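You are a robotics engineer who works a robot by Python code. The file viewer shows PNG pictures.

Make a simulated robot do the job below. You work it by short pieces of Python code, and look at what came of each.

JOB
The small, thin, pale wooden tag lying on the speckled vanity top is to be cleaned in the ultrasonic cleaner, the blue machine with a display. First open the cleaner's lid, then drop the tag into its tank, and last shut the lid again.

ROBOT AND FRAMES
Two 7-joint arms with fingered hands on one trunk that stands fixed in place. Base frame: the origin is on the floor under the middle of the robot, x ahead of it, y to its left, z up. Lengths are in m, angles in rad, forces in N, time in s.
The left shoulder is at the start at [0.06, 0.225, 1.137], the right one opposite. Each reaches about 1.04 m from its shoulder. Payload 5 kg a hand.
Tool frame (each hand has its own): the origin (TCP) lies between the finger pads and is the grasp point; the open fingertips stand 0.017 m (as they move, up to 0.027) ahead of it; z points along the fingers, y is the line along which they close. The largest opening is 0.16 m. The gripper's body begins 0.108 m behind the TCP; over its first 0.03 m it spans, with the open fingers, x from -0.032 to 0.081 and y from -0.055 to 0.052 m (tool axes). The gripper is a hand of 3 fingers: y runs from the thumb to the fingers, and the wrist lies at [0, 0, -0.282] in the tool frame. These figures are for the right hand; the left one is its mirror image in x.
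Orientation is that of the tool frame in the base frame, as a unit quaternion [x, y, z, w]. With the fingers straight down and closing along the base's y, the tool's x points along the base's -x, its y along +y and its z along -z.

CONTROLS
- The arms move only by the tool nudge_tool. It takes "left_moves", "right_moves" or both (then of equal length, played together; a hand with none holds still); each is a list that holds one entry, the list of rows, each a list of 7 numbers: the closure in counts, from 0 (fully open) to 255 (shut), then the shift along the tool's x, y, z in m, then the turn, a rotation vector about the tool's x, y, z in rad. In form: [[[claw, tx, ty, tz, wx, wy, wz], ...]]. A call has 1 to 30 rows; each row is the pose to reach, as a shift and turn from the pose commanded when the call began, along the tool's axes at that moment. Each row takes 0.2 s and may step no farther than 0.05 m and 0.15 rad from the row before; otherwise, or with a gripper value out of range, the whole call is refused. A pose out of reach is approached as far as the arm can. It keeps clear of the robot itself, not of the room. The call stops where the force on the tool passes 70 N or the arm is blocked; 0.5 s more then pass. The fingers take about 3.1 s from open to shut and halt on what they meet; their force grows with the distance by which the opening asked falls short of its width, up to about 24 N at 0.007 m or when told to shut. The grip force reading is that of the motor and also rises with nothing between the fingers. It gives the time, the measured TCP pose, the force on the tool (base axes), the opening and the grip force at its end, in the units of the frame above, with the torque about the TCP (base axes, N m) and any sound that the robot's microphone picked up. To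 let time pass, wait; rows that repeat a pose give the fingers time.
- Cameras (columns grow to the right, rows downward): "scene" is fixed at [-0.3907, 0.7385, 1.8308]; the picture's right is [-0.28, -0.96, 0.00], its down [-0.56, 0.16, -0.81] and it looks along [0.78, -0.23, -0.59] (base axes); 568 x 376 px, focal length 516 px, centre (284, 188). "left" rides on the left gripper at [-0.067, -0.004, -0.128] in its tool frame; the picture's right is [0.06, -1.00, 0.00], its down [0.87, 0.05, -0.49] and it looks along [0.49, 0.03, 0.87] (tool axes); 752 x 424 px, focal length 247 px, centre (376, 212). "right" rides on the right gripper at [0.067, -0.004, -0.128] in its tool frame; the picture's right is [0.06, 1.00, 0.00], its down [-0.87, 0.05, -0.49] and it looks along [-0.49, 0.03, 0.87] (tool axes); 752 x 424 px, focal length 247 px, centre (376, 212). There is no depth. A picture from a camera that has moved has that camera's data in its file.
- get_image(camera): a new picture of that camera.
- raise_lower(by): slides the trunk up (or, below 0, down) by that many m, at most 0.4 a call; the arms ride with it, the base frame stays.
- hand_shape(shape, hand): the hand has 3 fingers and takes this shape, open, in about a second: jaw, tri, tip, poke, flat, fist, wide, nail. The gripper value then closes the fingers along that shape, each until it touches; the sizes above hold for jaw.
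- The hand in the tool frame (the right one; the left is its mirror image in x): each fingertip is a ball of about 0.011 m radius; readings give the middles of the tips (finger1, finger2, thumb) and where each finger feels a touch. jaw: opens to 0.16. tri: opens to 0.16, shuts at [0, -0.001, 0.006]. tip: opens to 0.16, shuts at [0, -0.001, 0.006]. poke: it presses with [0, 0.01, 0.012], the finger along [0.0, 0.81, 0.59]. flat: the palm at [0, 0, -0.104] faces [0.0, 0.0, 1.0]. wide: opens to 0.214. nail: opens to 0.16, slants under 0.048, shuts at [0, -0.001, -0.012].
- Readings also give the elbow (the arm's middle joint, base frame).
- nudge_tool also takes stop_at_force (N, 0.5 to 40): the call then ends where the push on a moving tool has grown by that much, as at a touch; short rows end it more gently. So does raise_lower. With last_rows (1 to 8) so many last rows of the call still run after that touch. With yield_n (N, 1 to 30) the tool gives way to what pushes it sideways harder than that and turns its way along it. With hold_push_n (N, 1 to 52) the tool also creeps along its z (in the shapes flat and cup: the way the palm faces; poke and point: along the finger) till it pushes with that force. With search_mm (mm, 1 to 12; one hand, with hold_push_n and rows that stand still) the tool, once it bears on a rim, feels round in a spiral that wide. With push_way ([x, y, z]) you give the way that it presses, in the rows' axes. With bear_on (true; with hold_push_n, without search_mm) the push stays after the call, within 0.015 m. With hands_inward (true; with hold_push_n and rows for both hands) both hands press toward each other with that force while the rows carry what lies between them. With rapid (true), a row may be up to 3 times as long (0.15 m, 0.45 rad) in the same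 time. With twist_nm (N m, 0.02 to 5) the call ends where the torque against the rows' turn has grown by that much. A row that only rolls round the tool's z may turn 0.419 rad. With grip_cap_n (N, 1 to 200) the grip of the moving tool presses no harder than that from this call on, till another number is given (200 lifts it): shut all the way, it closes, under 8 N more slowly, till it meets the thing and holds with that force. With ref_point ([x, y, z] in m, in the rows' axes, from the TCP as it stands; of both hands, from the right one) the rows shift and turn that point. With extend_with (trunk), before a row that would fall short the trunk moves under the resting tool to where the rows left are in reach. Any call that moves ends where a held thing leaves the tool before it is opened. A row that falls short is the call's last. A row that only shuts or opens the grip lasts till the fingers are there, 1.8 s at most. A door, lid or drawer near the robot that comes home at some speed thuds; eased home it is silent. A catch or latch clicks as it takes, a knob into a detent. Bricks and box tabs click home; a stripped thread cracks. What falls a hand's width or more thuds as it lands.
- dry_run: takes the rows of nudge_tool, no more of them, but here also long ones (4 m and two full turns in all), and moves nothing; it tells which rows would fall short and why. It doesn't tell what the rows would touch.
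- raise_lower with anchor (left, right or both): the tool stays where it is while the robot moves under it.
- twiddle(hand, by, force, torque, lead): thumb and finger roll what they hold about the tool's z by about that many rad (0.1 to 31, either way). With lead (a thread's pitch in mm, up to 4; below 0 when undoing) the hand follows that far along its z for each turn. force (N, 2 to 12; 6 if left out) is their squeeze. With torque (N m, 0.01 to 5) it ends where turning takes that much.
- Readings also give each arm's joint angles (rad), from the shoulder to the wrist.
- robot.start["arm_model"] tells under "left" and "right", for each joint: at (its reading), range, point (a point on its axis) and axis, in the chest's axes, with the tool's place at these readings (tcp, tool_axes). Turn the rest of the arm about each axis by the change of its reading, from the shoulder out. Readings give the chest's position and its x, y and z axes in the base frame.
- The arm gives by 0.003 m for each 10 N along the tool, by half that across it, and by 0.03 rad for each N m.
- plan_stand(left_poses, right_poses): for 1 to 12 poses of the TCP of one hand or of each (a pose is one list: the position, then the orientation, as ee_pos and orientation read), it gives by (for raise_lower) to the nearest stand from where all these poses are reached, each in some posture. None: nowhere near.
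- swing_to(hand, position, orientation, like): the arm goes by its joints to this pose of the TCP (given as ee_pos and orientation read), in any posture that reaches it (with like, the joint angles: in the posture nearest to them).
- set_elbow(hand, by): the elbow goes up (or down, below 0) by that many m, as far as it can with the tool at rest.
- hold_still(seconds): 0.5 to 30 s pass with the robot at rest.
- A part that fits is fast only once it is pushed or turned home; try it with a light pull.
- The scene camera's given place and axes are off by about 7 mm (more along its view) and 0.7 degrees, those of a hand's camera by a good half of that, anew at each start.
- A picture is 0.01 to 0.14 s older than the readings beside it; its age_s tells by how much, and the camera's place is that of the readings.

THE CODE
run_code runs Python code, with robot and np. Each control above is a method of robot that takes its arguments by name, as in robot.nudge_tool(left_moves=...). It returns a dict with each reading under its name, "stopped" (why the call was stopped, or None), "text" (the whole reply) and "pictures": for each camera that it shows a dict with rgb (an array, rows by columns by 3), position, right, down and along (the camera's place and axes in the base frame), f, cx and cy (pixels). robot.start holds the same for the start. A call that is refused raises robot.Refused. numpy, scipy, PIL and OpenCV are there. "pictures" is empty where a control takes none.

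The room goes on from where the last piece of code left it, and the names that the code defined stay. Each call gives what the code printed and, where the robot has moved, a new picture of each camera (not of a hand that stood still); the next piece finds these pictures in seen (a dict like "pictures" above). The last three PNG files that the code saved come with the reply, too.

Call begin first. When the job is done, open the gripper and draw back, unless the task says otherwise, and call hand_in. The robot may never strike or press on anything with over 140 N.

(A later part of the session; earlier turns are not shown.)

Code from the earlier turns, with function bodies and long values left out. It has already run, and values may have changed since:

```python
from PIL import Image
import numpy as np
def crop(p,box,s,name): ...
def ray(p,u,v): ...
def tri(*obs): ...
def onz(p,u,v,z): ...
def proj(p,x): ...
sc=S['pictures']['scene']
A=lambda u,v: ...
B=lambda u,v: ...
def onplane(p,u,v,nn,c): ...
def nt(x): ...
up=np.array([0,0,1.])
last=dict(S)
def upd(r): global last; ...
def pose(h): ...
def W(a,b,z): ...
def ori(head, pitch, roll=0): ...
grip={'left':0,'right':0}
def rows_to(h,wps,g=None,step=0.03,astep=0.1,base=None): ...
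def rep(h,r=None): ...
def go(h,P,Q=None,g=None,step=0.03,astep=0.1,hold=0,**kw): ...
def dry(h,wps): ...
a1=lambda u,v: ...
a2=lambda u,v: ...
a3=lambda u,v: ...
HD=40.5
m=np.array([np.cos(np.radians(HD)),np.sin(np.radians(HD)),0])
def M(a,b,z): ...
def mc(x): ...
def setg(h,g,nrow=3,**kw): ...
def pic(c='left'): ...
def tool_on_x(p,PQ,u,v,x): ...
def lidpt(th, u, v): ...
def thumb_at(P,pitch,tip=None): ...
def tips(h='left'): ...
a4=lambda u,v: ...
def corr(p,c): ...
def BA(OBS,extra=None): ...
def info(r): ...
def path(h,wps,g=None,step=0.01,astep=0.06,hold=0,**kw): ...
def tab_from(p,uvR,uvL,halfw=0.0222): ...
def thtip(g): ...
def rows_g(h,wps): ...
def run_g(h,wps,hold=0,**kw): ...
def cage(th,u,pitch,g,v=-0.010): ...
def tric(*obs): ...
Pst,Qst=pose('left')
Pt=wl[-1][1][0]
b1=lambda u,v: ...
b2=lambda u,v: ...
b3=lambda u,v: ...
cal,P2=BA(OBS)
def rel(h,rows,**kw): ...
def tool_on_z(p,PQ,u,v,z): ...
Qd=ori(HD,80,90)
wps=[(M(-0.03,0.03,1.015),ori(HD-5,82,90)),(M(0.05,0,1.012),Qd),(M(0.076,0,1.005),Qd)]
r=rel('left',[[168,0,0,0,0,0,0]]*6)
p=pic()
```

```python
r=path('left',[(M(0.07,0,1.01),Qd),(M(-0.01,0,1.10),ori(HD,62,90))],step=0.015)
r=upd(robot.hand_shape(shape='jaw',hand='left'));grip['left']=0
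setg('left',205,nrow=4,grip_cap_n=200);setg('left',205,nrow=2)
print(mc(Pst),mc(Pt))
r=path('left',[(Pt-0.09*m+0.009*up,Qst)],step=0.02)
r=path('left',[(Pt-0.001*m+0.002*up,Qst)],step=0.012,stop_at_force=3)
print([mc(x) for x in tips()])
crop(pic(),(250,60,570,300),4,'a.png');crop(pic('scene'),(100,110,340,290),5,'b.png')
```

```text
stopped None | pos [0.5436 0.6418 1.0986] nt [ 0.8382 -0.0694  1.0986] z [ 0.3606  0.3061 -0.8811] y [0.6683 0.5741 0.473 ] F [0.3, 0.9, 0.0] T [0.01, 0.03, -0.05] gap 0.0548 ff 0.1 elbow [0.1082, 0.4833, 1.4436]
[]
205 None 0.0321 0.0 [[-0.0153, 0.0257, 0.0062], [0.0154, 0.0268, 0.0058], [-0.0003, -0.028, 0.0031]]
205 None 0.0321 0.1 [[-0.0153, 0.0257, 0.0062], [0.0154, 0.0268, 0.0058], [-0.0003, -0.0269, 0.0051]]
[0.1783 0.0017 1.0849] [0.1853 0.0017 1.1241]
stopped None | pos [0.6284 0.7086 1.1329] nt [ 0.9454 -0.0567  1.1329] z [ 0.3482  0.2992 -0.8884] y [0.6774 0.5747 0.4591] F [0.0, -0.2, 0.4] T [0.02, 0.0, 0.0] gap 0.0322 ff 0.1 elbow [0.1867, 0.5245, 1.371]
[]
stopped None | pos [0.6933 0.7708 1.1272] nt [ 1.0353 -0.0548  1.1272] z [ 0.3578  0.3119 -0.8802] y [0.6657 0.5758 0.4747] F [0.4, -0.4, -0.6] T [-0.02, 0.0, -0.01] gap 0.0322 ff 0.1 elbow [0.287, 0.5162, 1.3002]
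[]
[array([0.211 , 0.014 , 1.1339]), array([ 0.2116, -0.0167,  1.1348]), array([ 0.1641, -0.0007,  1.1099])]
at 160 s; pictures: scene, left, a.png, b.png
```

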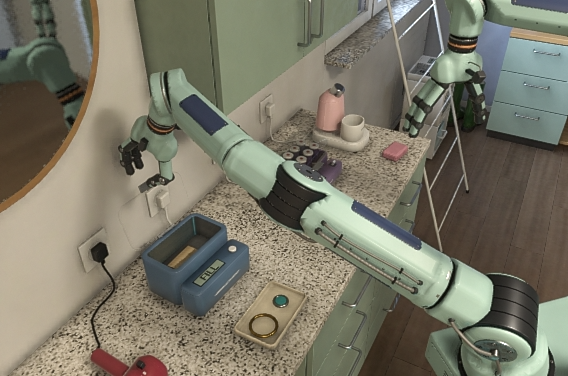

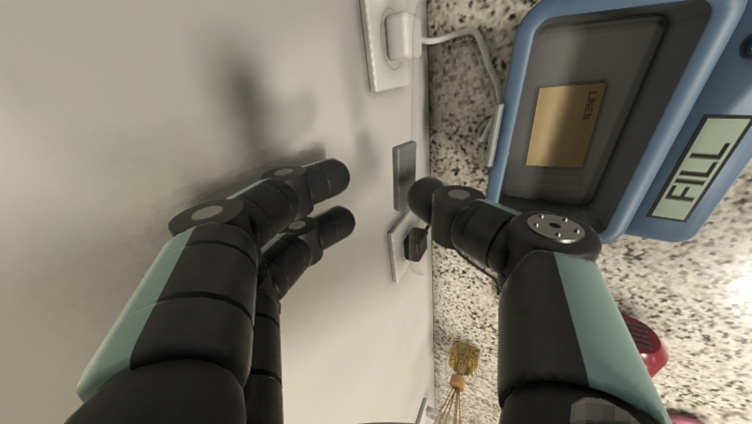

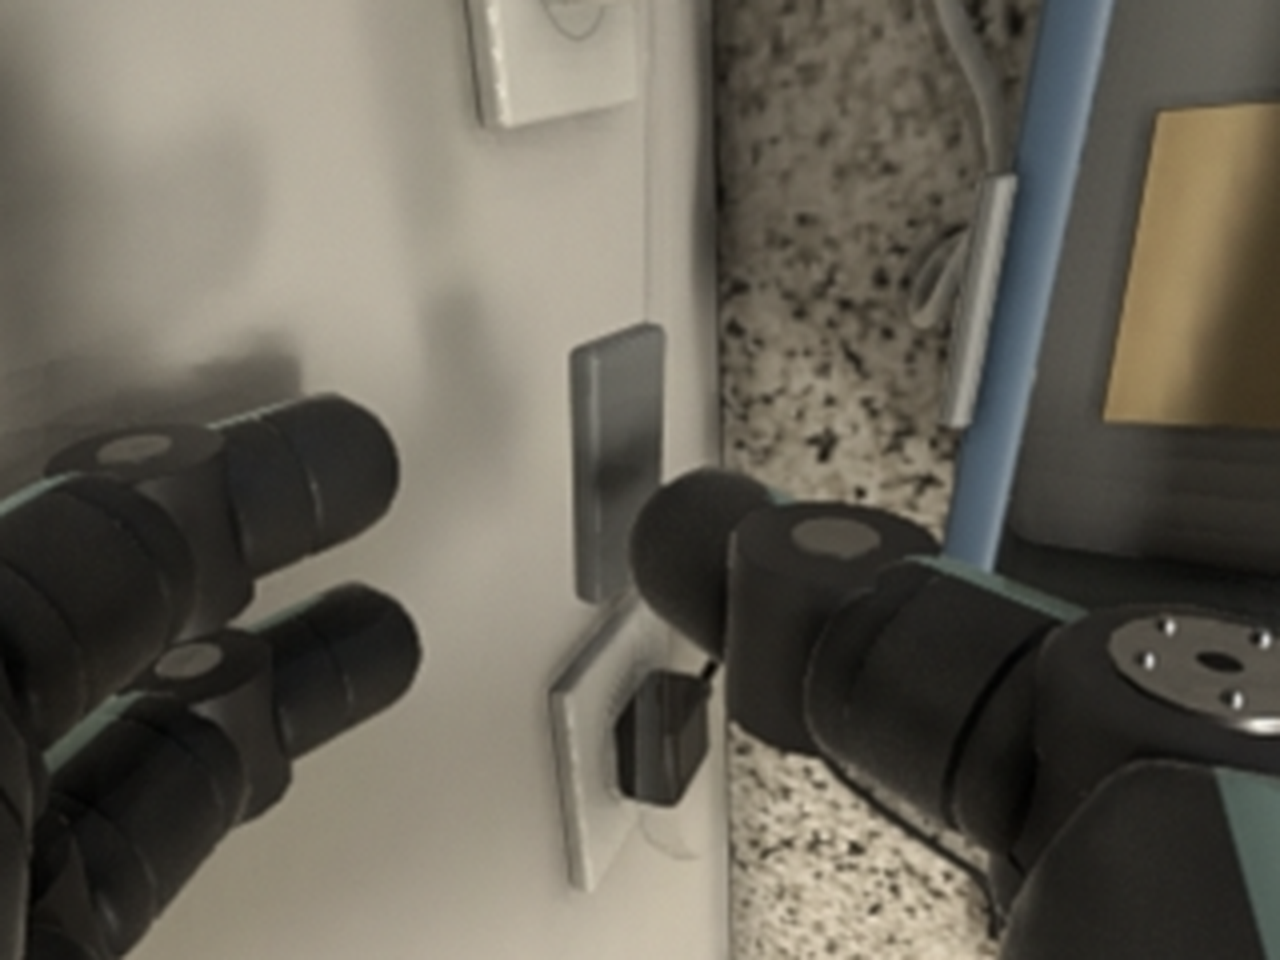

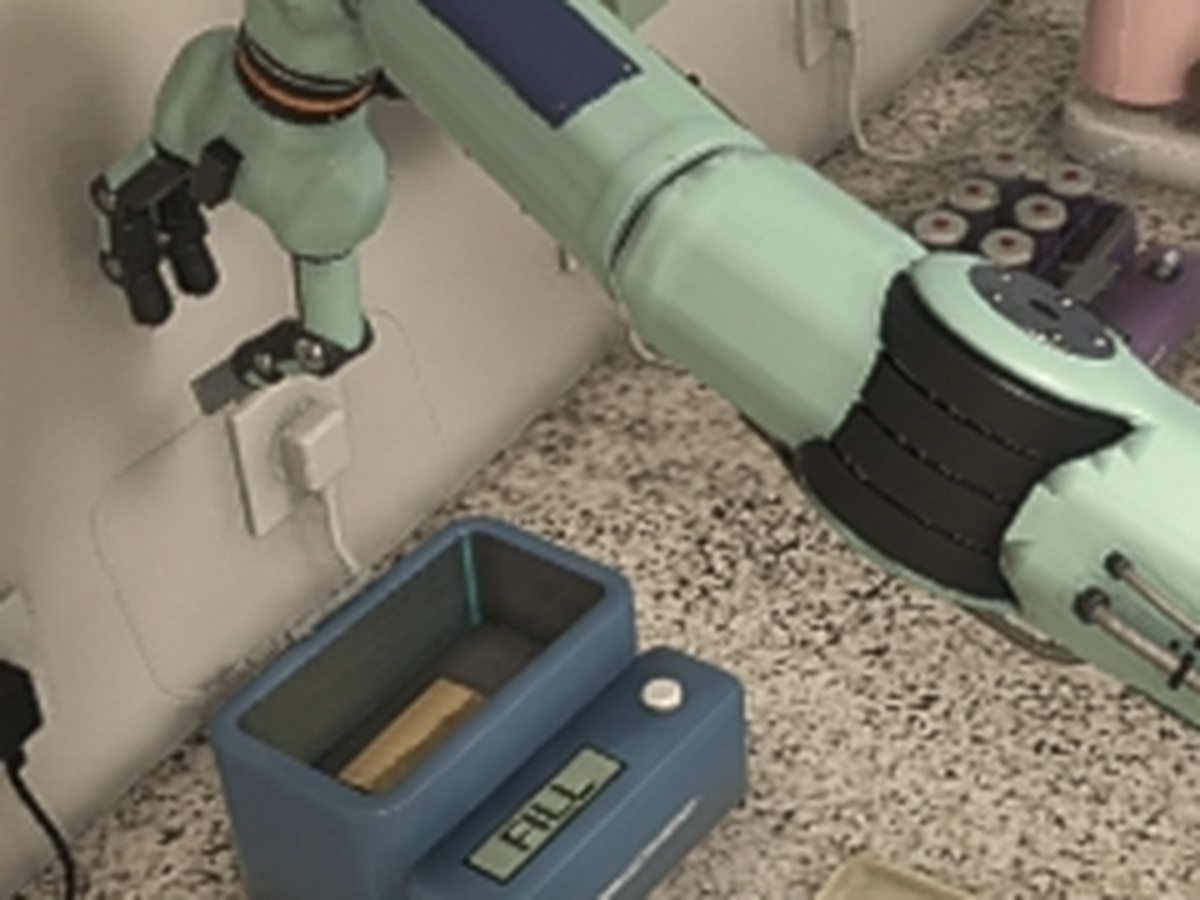

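```python
r=path('left',[(Pst-0.0015*m,Qst)],step=0.004,stop_at_force=3)
r=run_g('left',[cage(th,0.110,62,min(220,205+(105-th)*3)) for th in np.arange(103,77.9,-1.5)],hold=2,stop_at_force=4)
print([mc(x) for x in tips()])
crop(pic(),(250,60,570,300),4,'a.png');crop(pic('scene'),(100,110,340,290),5,'b.png')
```

```text
stopped None | pos [0.689  0.7613 1.0836] nt [ 1.0255 -0.0511  1.0836] z [ 0.3578  0.3032 -0.8832] y [0.6711 0.5741 0.469 ] F [0.0, -0.5, 0.0] T [0.03, 0.03, 0.01] gap 0.0322 ff 0.1 elbow [0.2647, 0.5335, 1.2925]
[]
stopped stopped in row 11 (left hand): the held thing left the tool; the commanded pose is now the measured one | pos [0.67   0.749  1.0867] nt [ 1.0034 -0.0559  1.0867] z [ 0.3578  0.3032 -0.8832] y [0.6711 0.5741 0.469 ] F [-0.5, 0.2, 0.3] T [-0.01, 0.03, -0.03] gap 0.0226 ff 0.0 elbow [0.2382, 0.5422, 1.3155]
[]
[array([0.1754, 0.0153, 1.0912]), array([ 0.1744, -0.0142,  1.0913]), array([ 0.1345, -0.0001,  1.0725])]
at 165 s; pictures: scene, left, a.png, b.png
```

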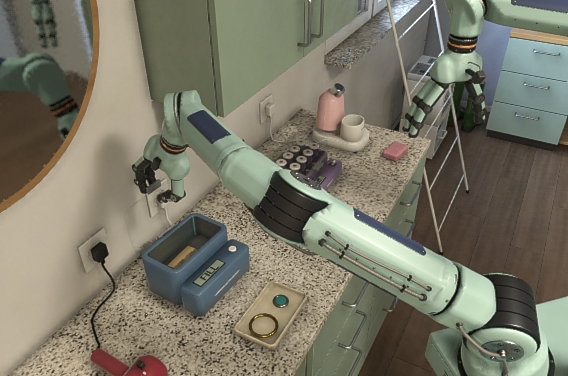

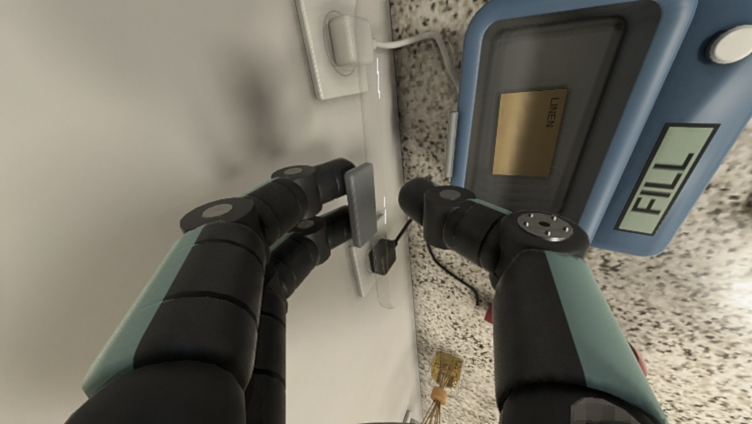

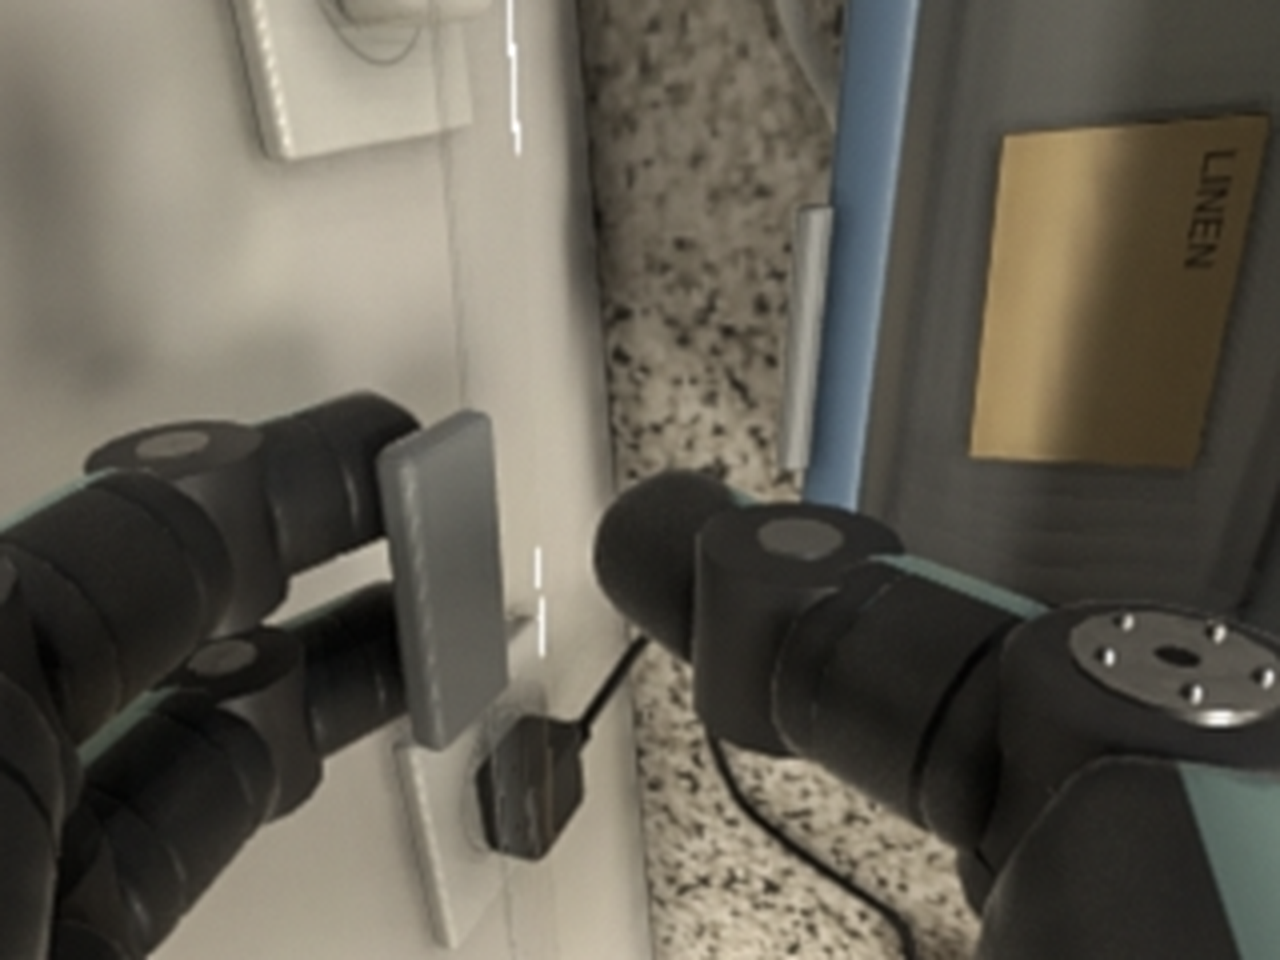

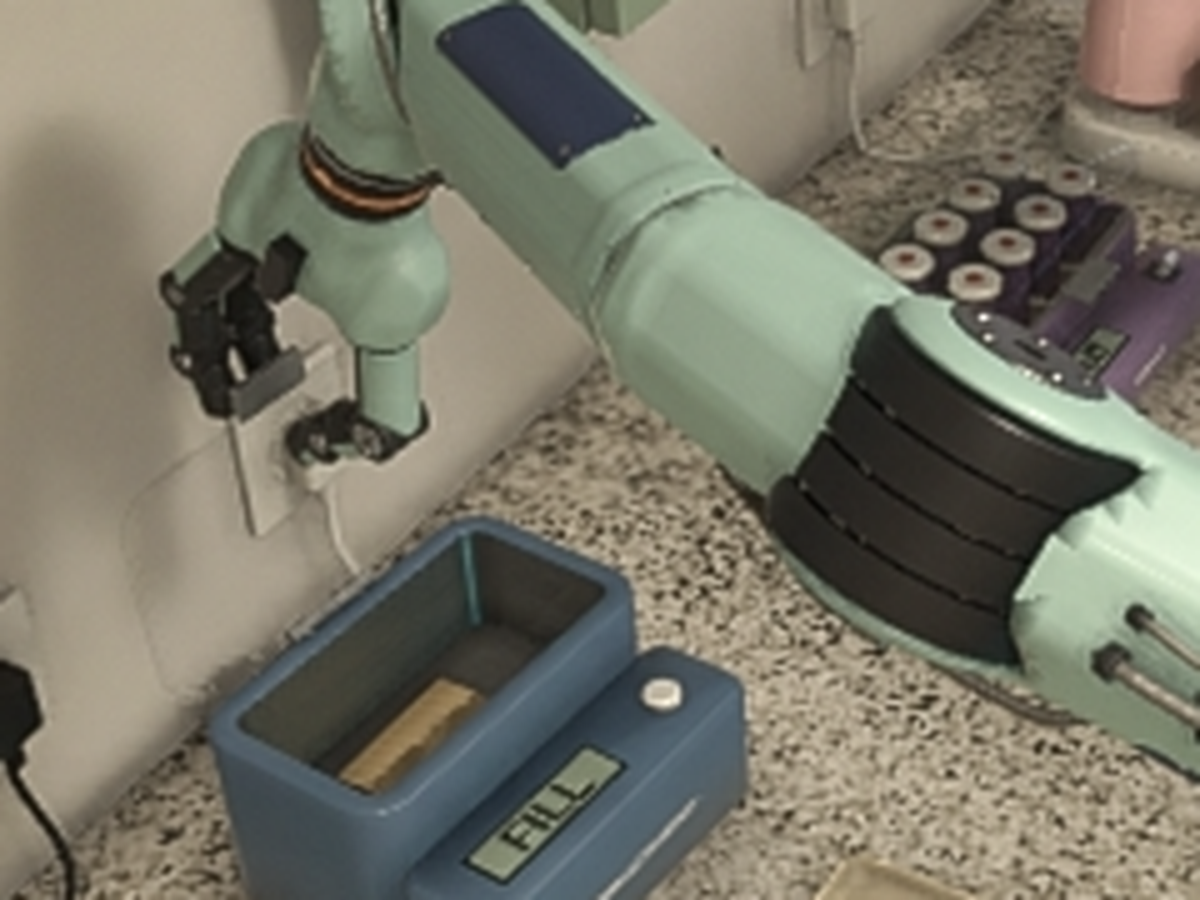

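```python
r=run_g('left',[cage(th,0.110,62,min(228,220+(90-th)*0.5)) for th in np.arange(89,54.9,-2)],hold=3,stop_at_force=4)
print([mc(x) for x in tips()])
crop(pic(),(250,60,570,300),4,'a.png');crop(pic('scene'),(100,110,340,290),5,'b.png')
```

```text
stopped None | pos [0.6186 0.7064 1.0609] nt [ 0.9369 -0.0621  1.0609] z [ 0.3578  0.3032 -0.8832] y [0.6711 0.5741 0.469 ] F [-0.1, -1.0, -0.4] T [-0.01, 0.01, 0.01] gap 0.0174 ff 0.0 elbow [0.177, 0.5411, 1.3604]
[]
[array([0.1073, 0.0143, 1.0636]), array([ 0.1065, -0.0157,  1.0646]), array([ 0.0712, -0.0008,  1.0475])]
at 169 s; pictures: scene, left, a.png, b.png
```

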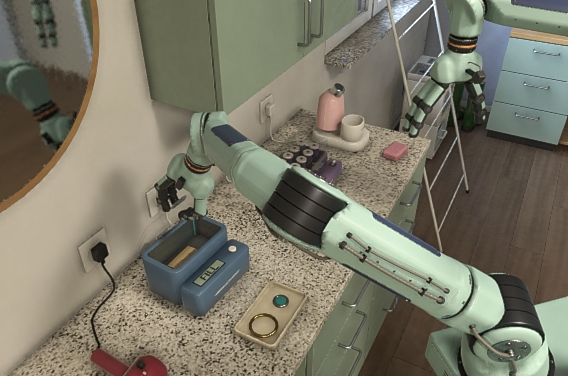

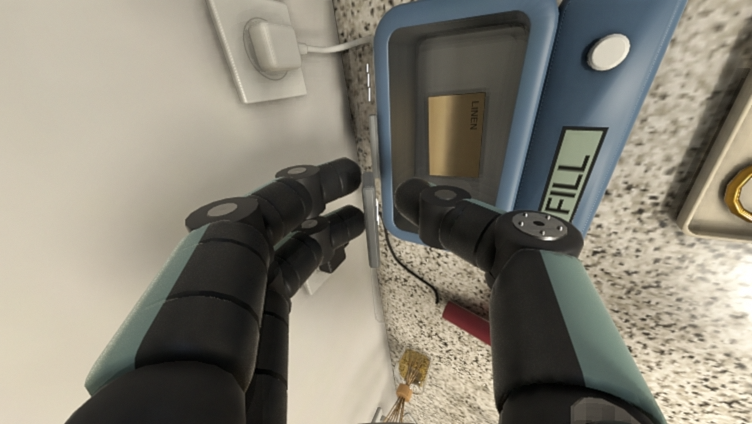

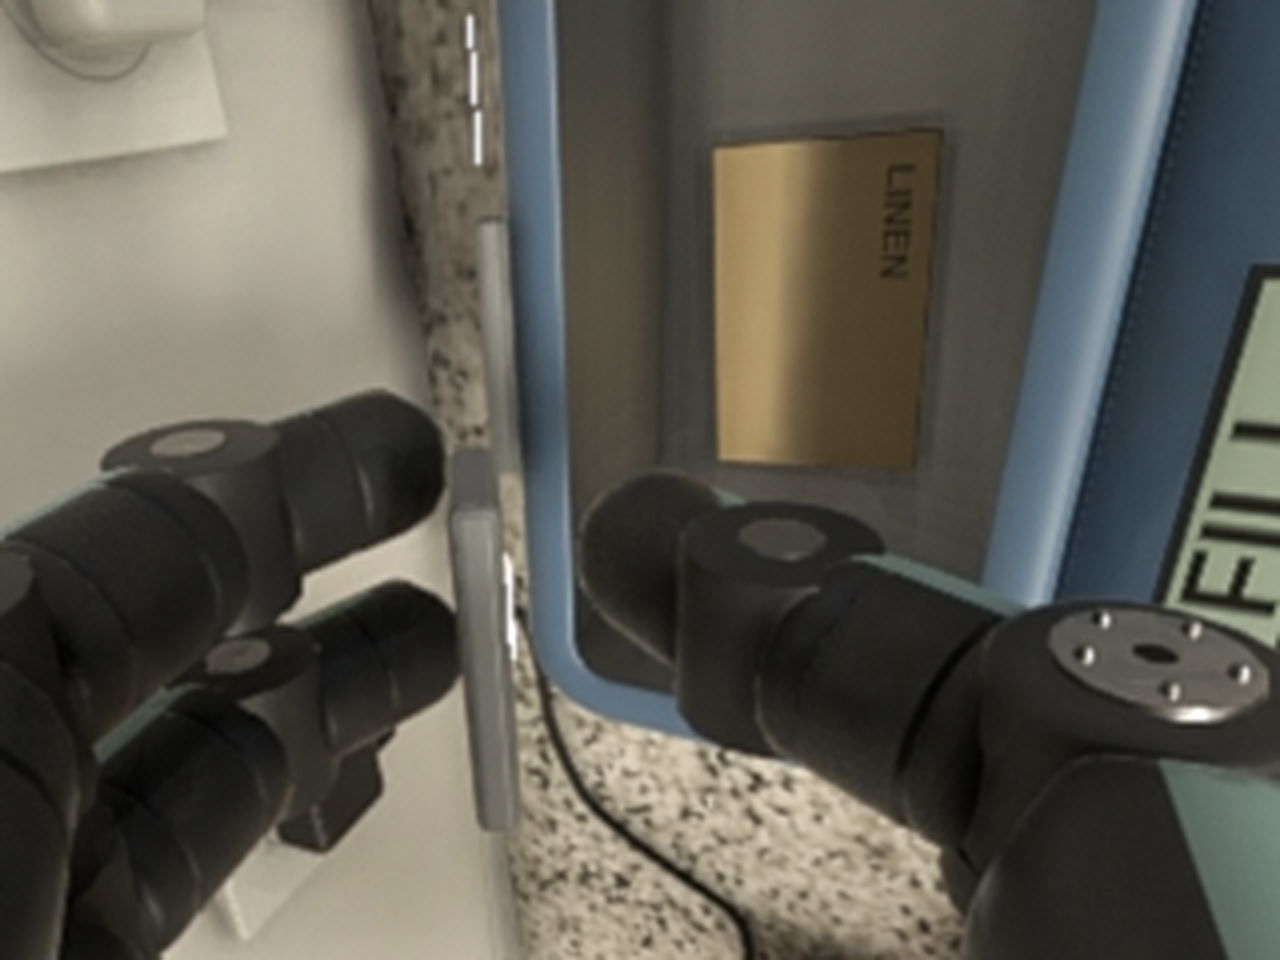

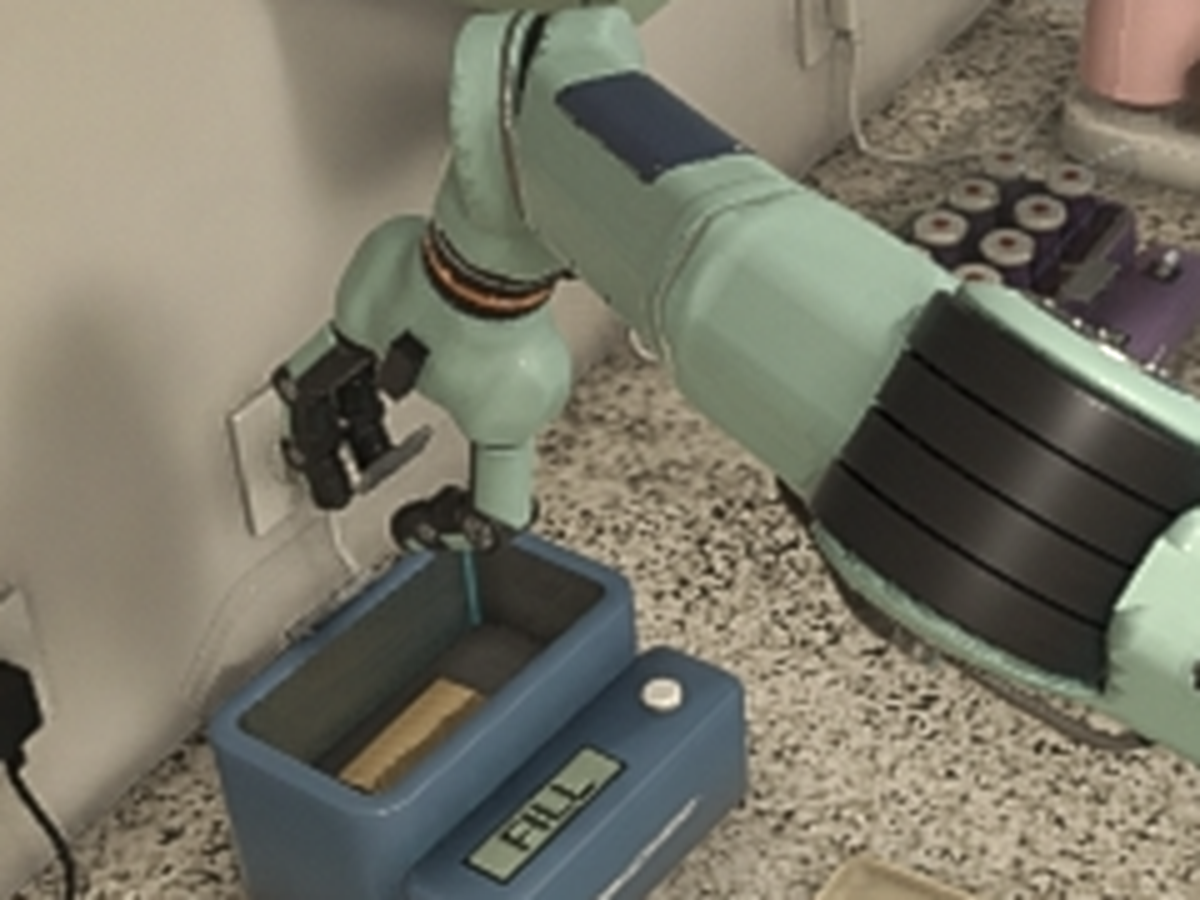

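```python
r=run_g('left',[cage(th,0.110+0.006*(55-th)/20,62-14*(55-th)/20,228) for th in np.arange(53.5,34.9,-1.5)],hold=4,stop_at_force=4)
print([mc(x) for x in tips()])
crop(pic(),(250,60,570,300),4,'a.png');crop(pic('scene'),(100,110,340,290),5,'b.png')
```

```text
stopped None | pos [0.5957 0.6869 1.0393] nt [ 0.9069 -0.0645  1.0393] z [ 0.5039  0.4328 -0.7475] y [0.5684 0.4855 0.6642] F [0.0, -0.1, 0.5] T [-0.01, -0.03, -0.01] gap 0.0174 ff 0.0 elbow [0.1397, 0.5175, 1.4057]
[]
[array([0.076 , 0.0142, 1.0467]), array([ 0.075 , -0.0158,  1.0476]), array([ 0.0447, -0.0009,  1.0227])]
at 173 s; pictures: scene, left, a.png, b.png
```

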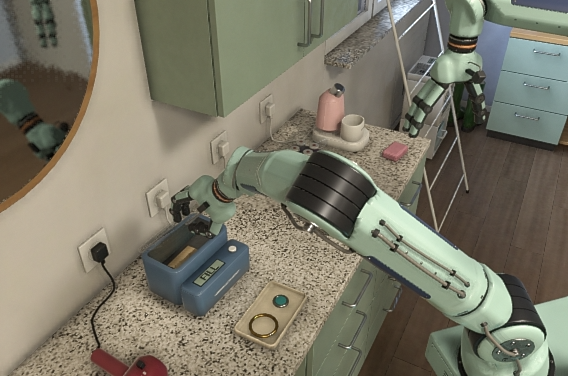

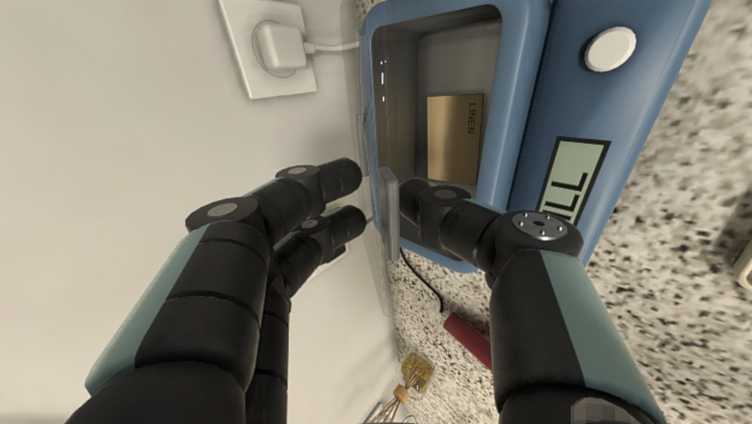

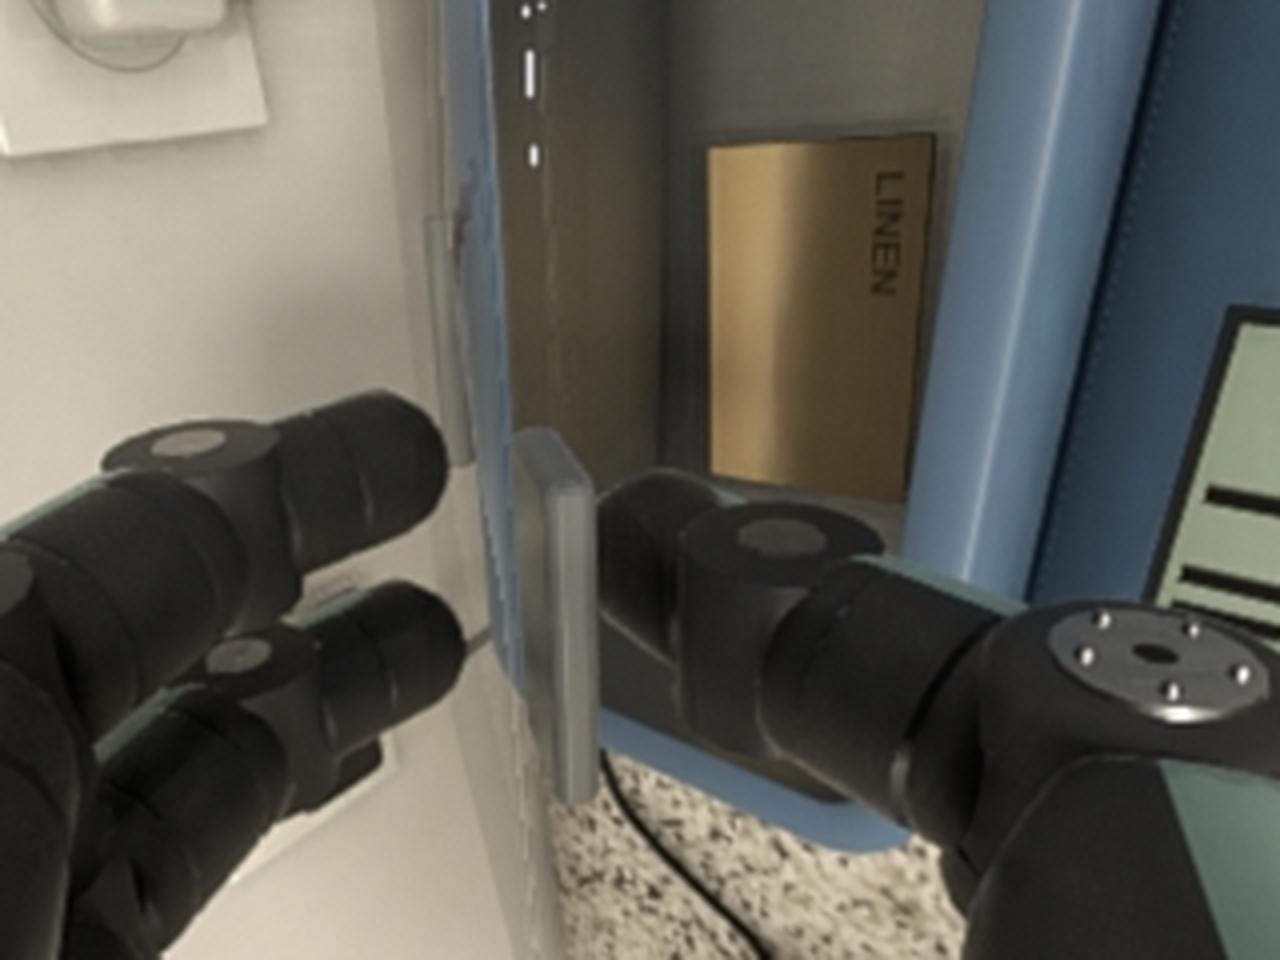

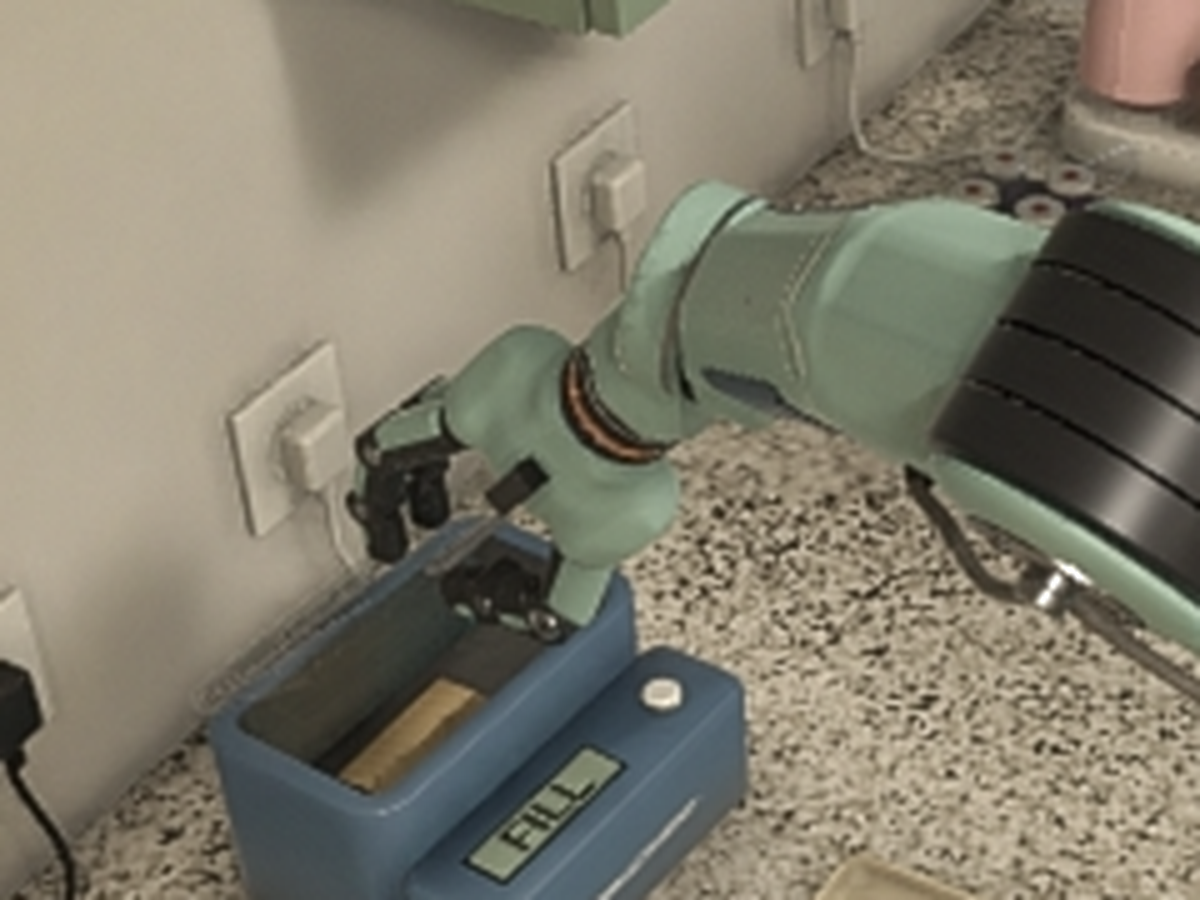

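```python
wA=[cage(35-7*s,0.116+0.021*s,48-8*s,228-78*s) for s in np.linspace(0,1,15)[1:]]
wA+=[cage(th,0.138,40,150) for th in np.arange(26,14.9,-1.5)]
r=run_g('left',wA,hold=3,stop_at_force=4)
print([mc(x) for x in tips()])
crop(pic(),(300,60,620,300),4,'a.png');crop(pic('scene'),(120,150,360,330),5,'b.png')
```

```text
stopped None | pos [0.5771 0.6688 1.0246] nt [ 0.881  -0.0648  1.0246] z [ 0.5838  0.4966 -0.6423] y [0.4906 0.4145 0.7665] F [-0.2, -0.7, -0.6] T [-0.02, 0.04, -0.03] gap 0.0644 ff 0.1 elbow [0.121, 0.5193, 1.4081]
[]
[array([0.0639, 0.0161, 1.0526]), array([ 0.0639, -0.0145,  1.0534]), array([0.0056, 0.0006, 0.9871])]
at 178 s; pictures: scene, left, a.png, b.png
```

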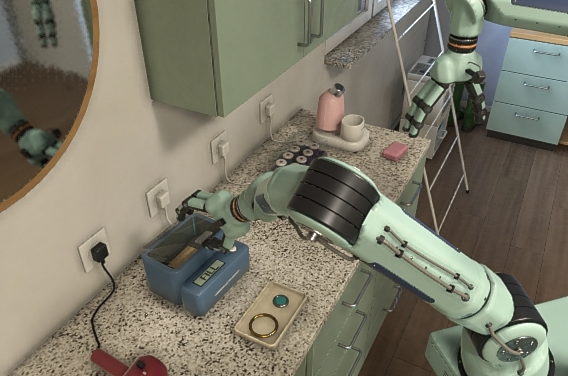

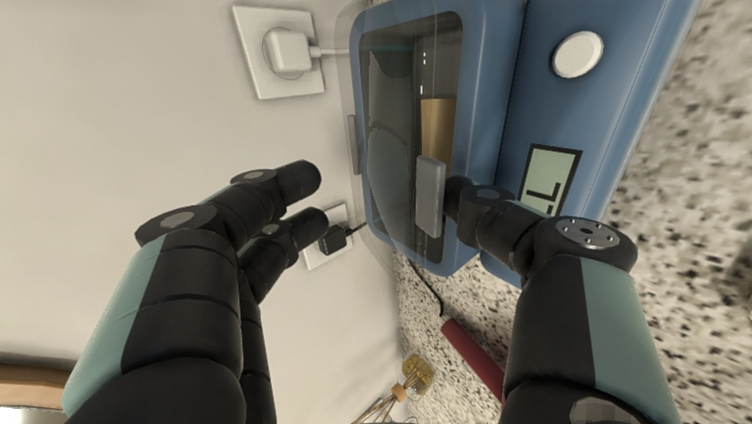

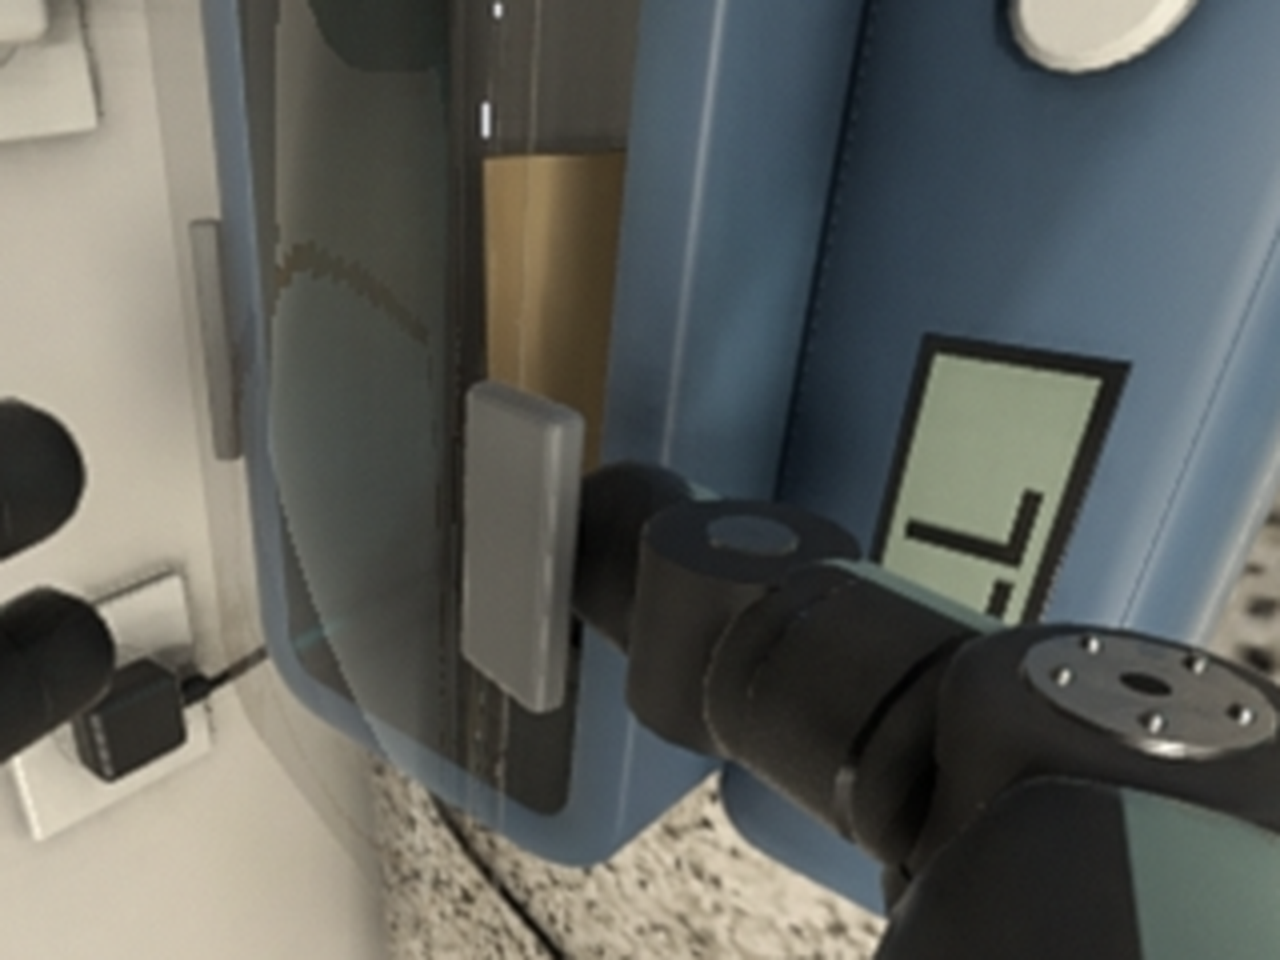

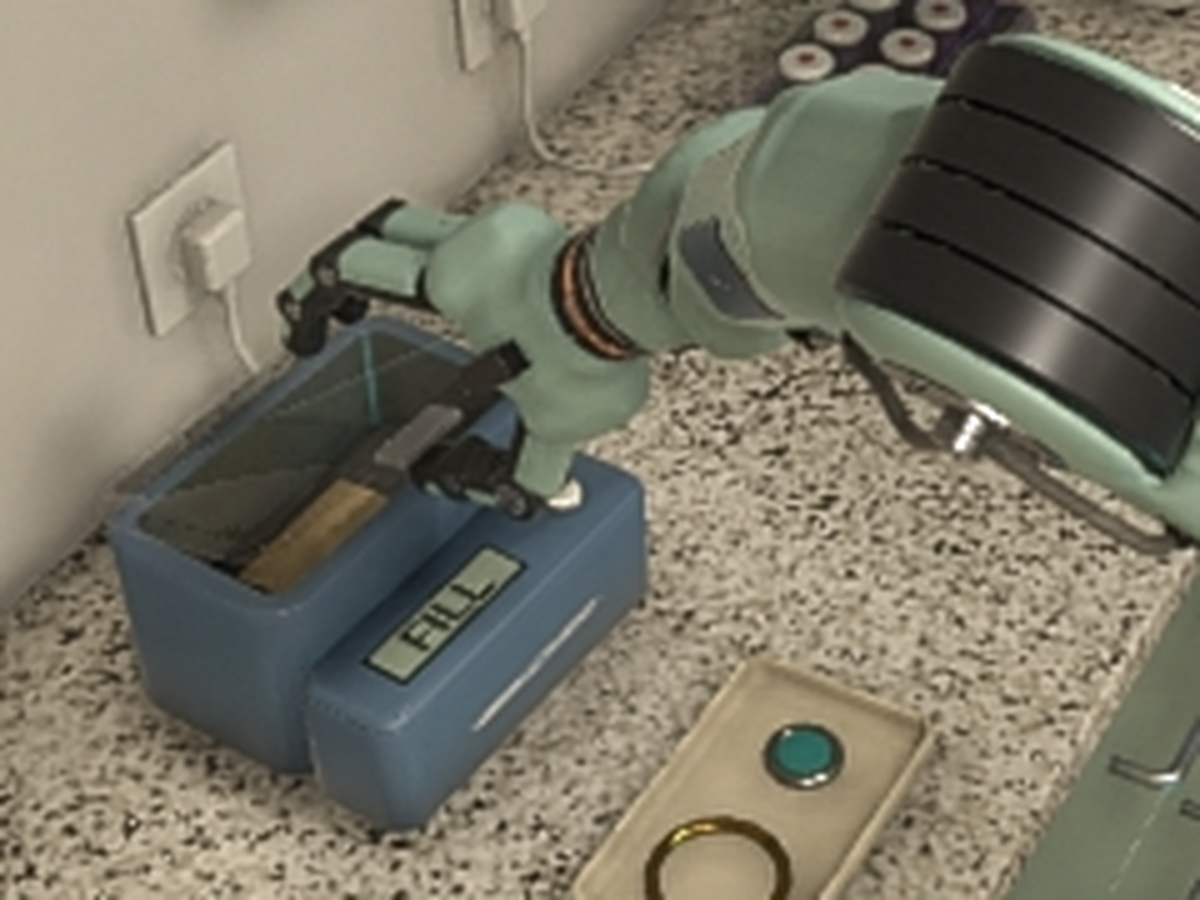

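```python
r=run_g('left',[cage(th,0.1395,40,150) for th in np.arange(14,-1.6,-0.75)],hold=3,stop_at_force=4)
print([mc(x) for x in tips()])
r=path('left',[thumb_at(M(-0.012,0,0.949),40),thumb_at(M(-0.025,0,0.957),40)],step=0.004,stop_at_force=4,hold=2)
L20=pic();crop(L20,(300,60,620,300),4,'a.png');crop(pic('scene'),(120,150,360,330),5,'b.png')
for k in ('tabFL','tabFR','tabBL','tabBR','dBR','dFL'): print(k,(proj(corr(L20,cal),P2[k])-[300,60])*4)
```

```text
stopped None | pos [0.5769 0.6686 0.9862] nt [ 0.8807 -0.0648  0.9862] z [ 0.5838  0.4966 -0.6423] y [0.4906 0.4145 0.7665] F [-0.8, 0.1, 0.4] T [0.0, 0.03, -0.02] gap 0.0644 ff 0.2 elbow [0.1229, 0.54, 1.3772]
[]
[array([0.0636, 0.0161, 1.0142]), array([ 0.0636, -0.0145,  1.015 ]), array([0.0053, 0.0006, 0.9487])]
stopped None | pos [0.5515 0.6491 0.9932] nt [ 0.849  -0.069   0.9932] z [ 0.5805  0.5029 -0.6404] y [0.4849 0.4184 0.768 ] F [-1.0, 0.3, -0.3] T [0.01, 0.0, 0.01] gap 0.0644 ff 0.0 elbow [0.1113, 0.5308, 1.3946]
[]
tabFL [421.5272 642.9948]
tabFR [422.6164 381.5592]
tabBL [345.6422 606.9531]
tabBR [337.5664 359.7819]
dBR [631.1105 351.968 ]
dFL [700.7997 860.6708]
at 185 s; pictures: scene, left, a.png, b.png
```

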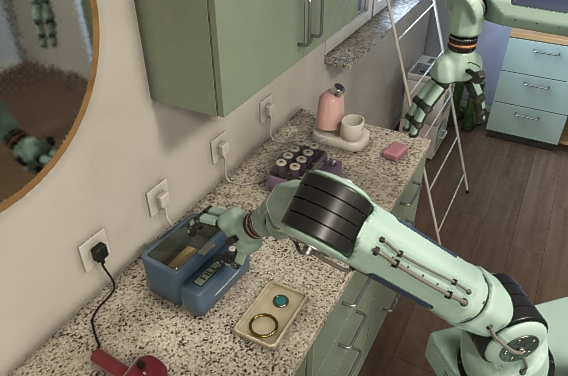

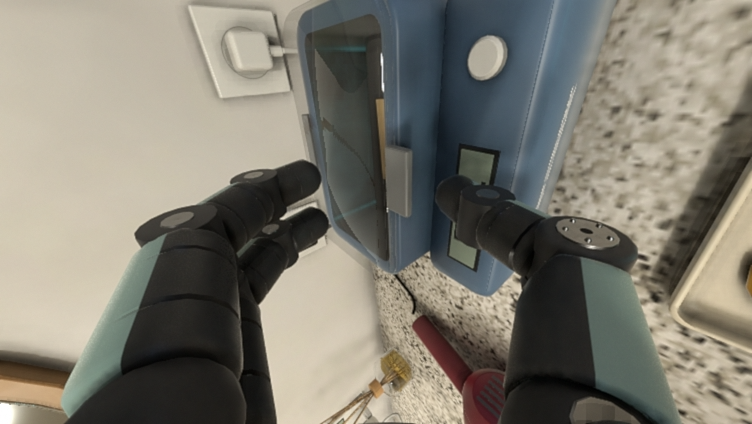

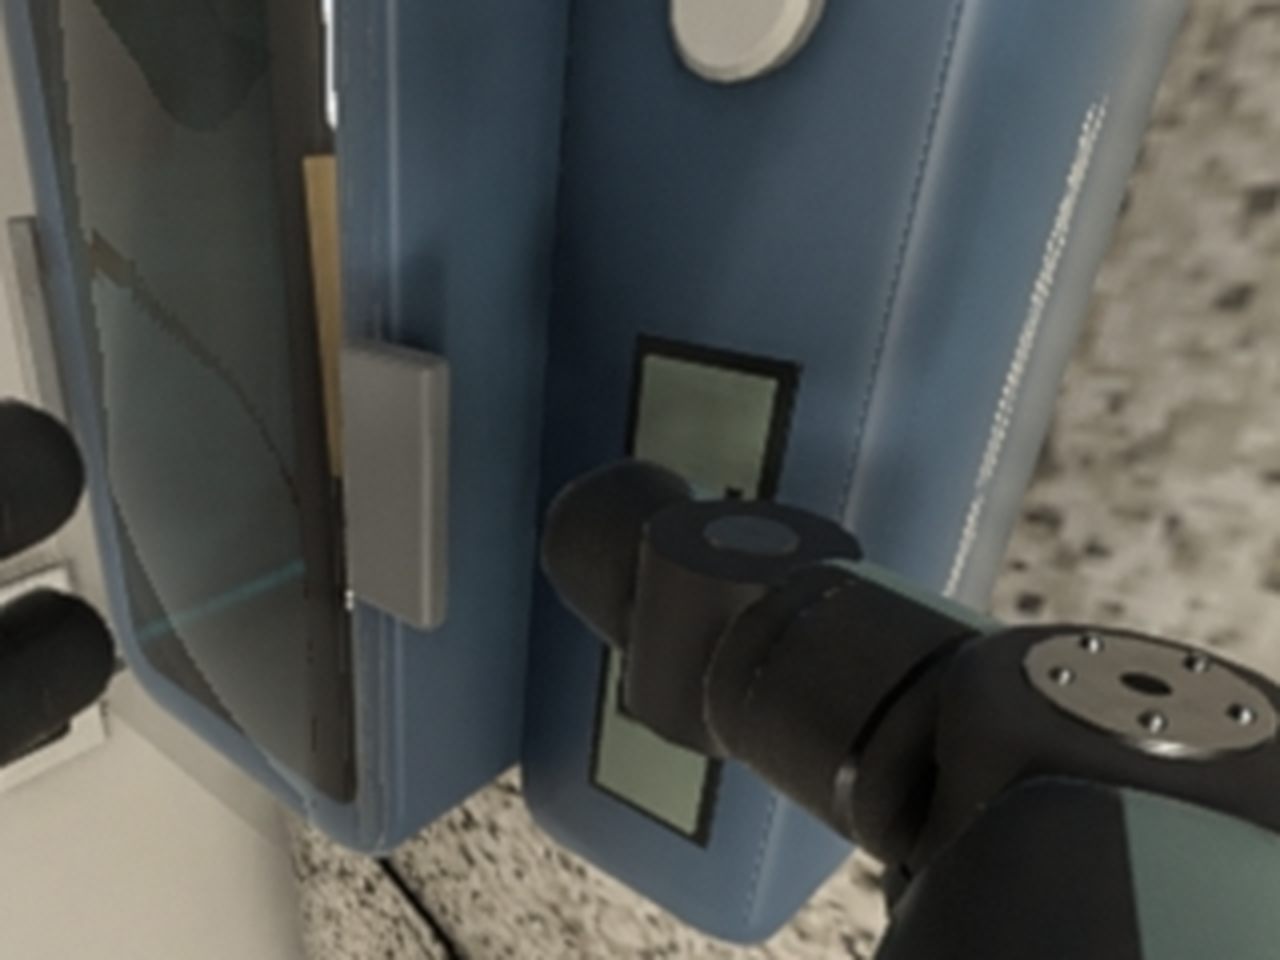

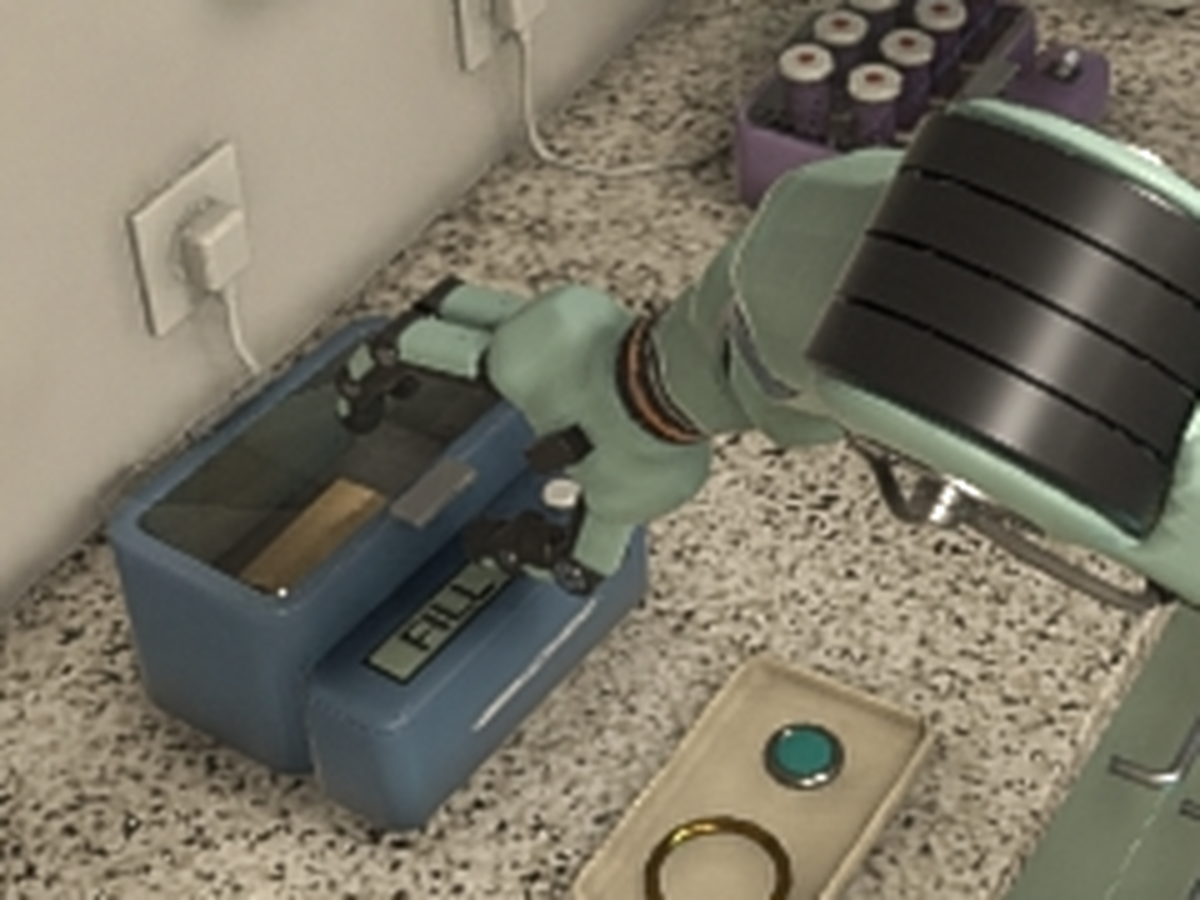

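```python
r=path('left',[thumb_at(M(-0.05,0,0.99),40),(W(0.72,-0.04,1.12),ori(42,55,90))],step=0.02,astep=0.08)
r=go('left',W(0.62,0.0,1.2),ori(42,70,60),g=0,hold=8)
r=upd(robot.hold_still(seconds=2));info(r)
s2=pic('scene');pl=pic()
a=np.asarray(sc['rgb'])[150:376,60:360];b=np.asarray(s2['rgb'])[150:376,60:360]
Image.fromarray(np.hstack([a,b])).resize((1800,678),Image.LANCZOS).save('a.png')
print(last['left_finger_gap'],last['right_finger_gap'])
```

```text
stopped None | pos [0.4806 0.5396 1.121 ] nt [ 0.7214 -0.0417  1.121 ] z [ 0.4287  0.3786 -0.8203] y [0.6113 0.547  0.5719] F [0.0, 0.7, 0.4] T [-0.02, 0.0, -0.02] gap 0.0642 ff 0.0 elbow [0.08, 0.3179, 1.5299]
[]
stopped None | pos [0.4384 0.4372 1.2006] nt [0.6191 0.0008 1.2006] z [ 0.253   0.2299 -0.9398] y [0.2645 0.9179 0.2957] F [0.5, -0.6, -0.3] T [0.01, 0.01, 0.0] gap 0.1595 ff 0.1 elbow [0.015, 0.3661, 1.5135]
[]
0.1595 0.1597
at 194 s; pictures: scene, left, a.png
```

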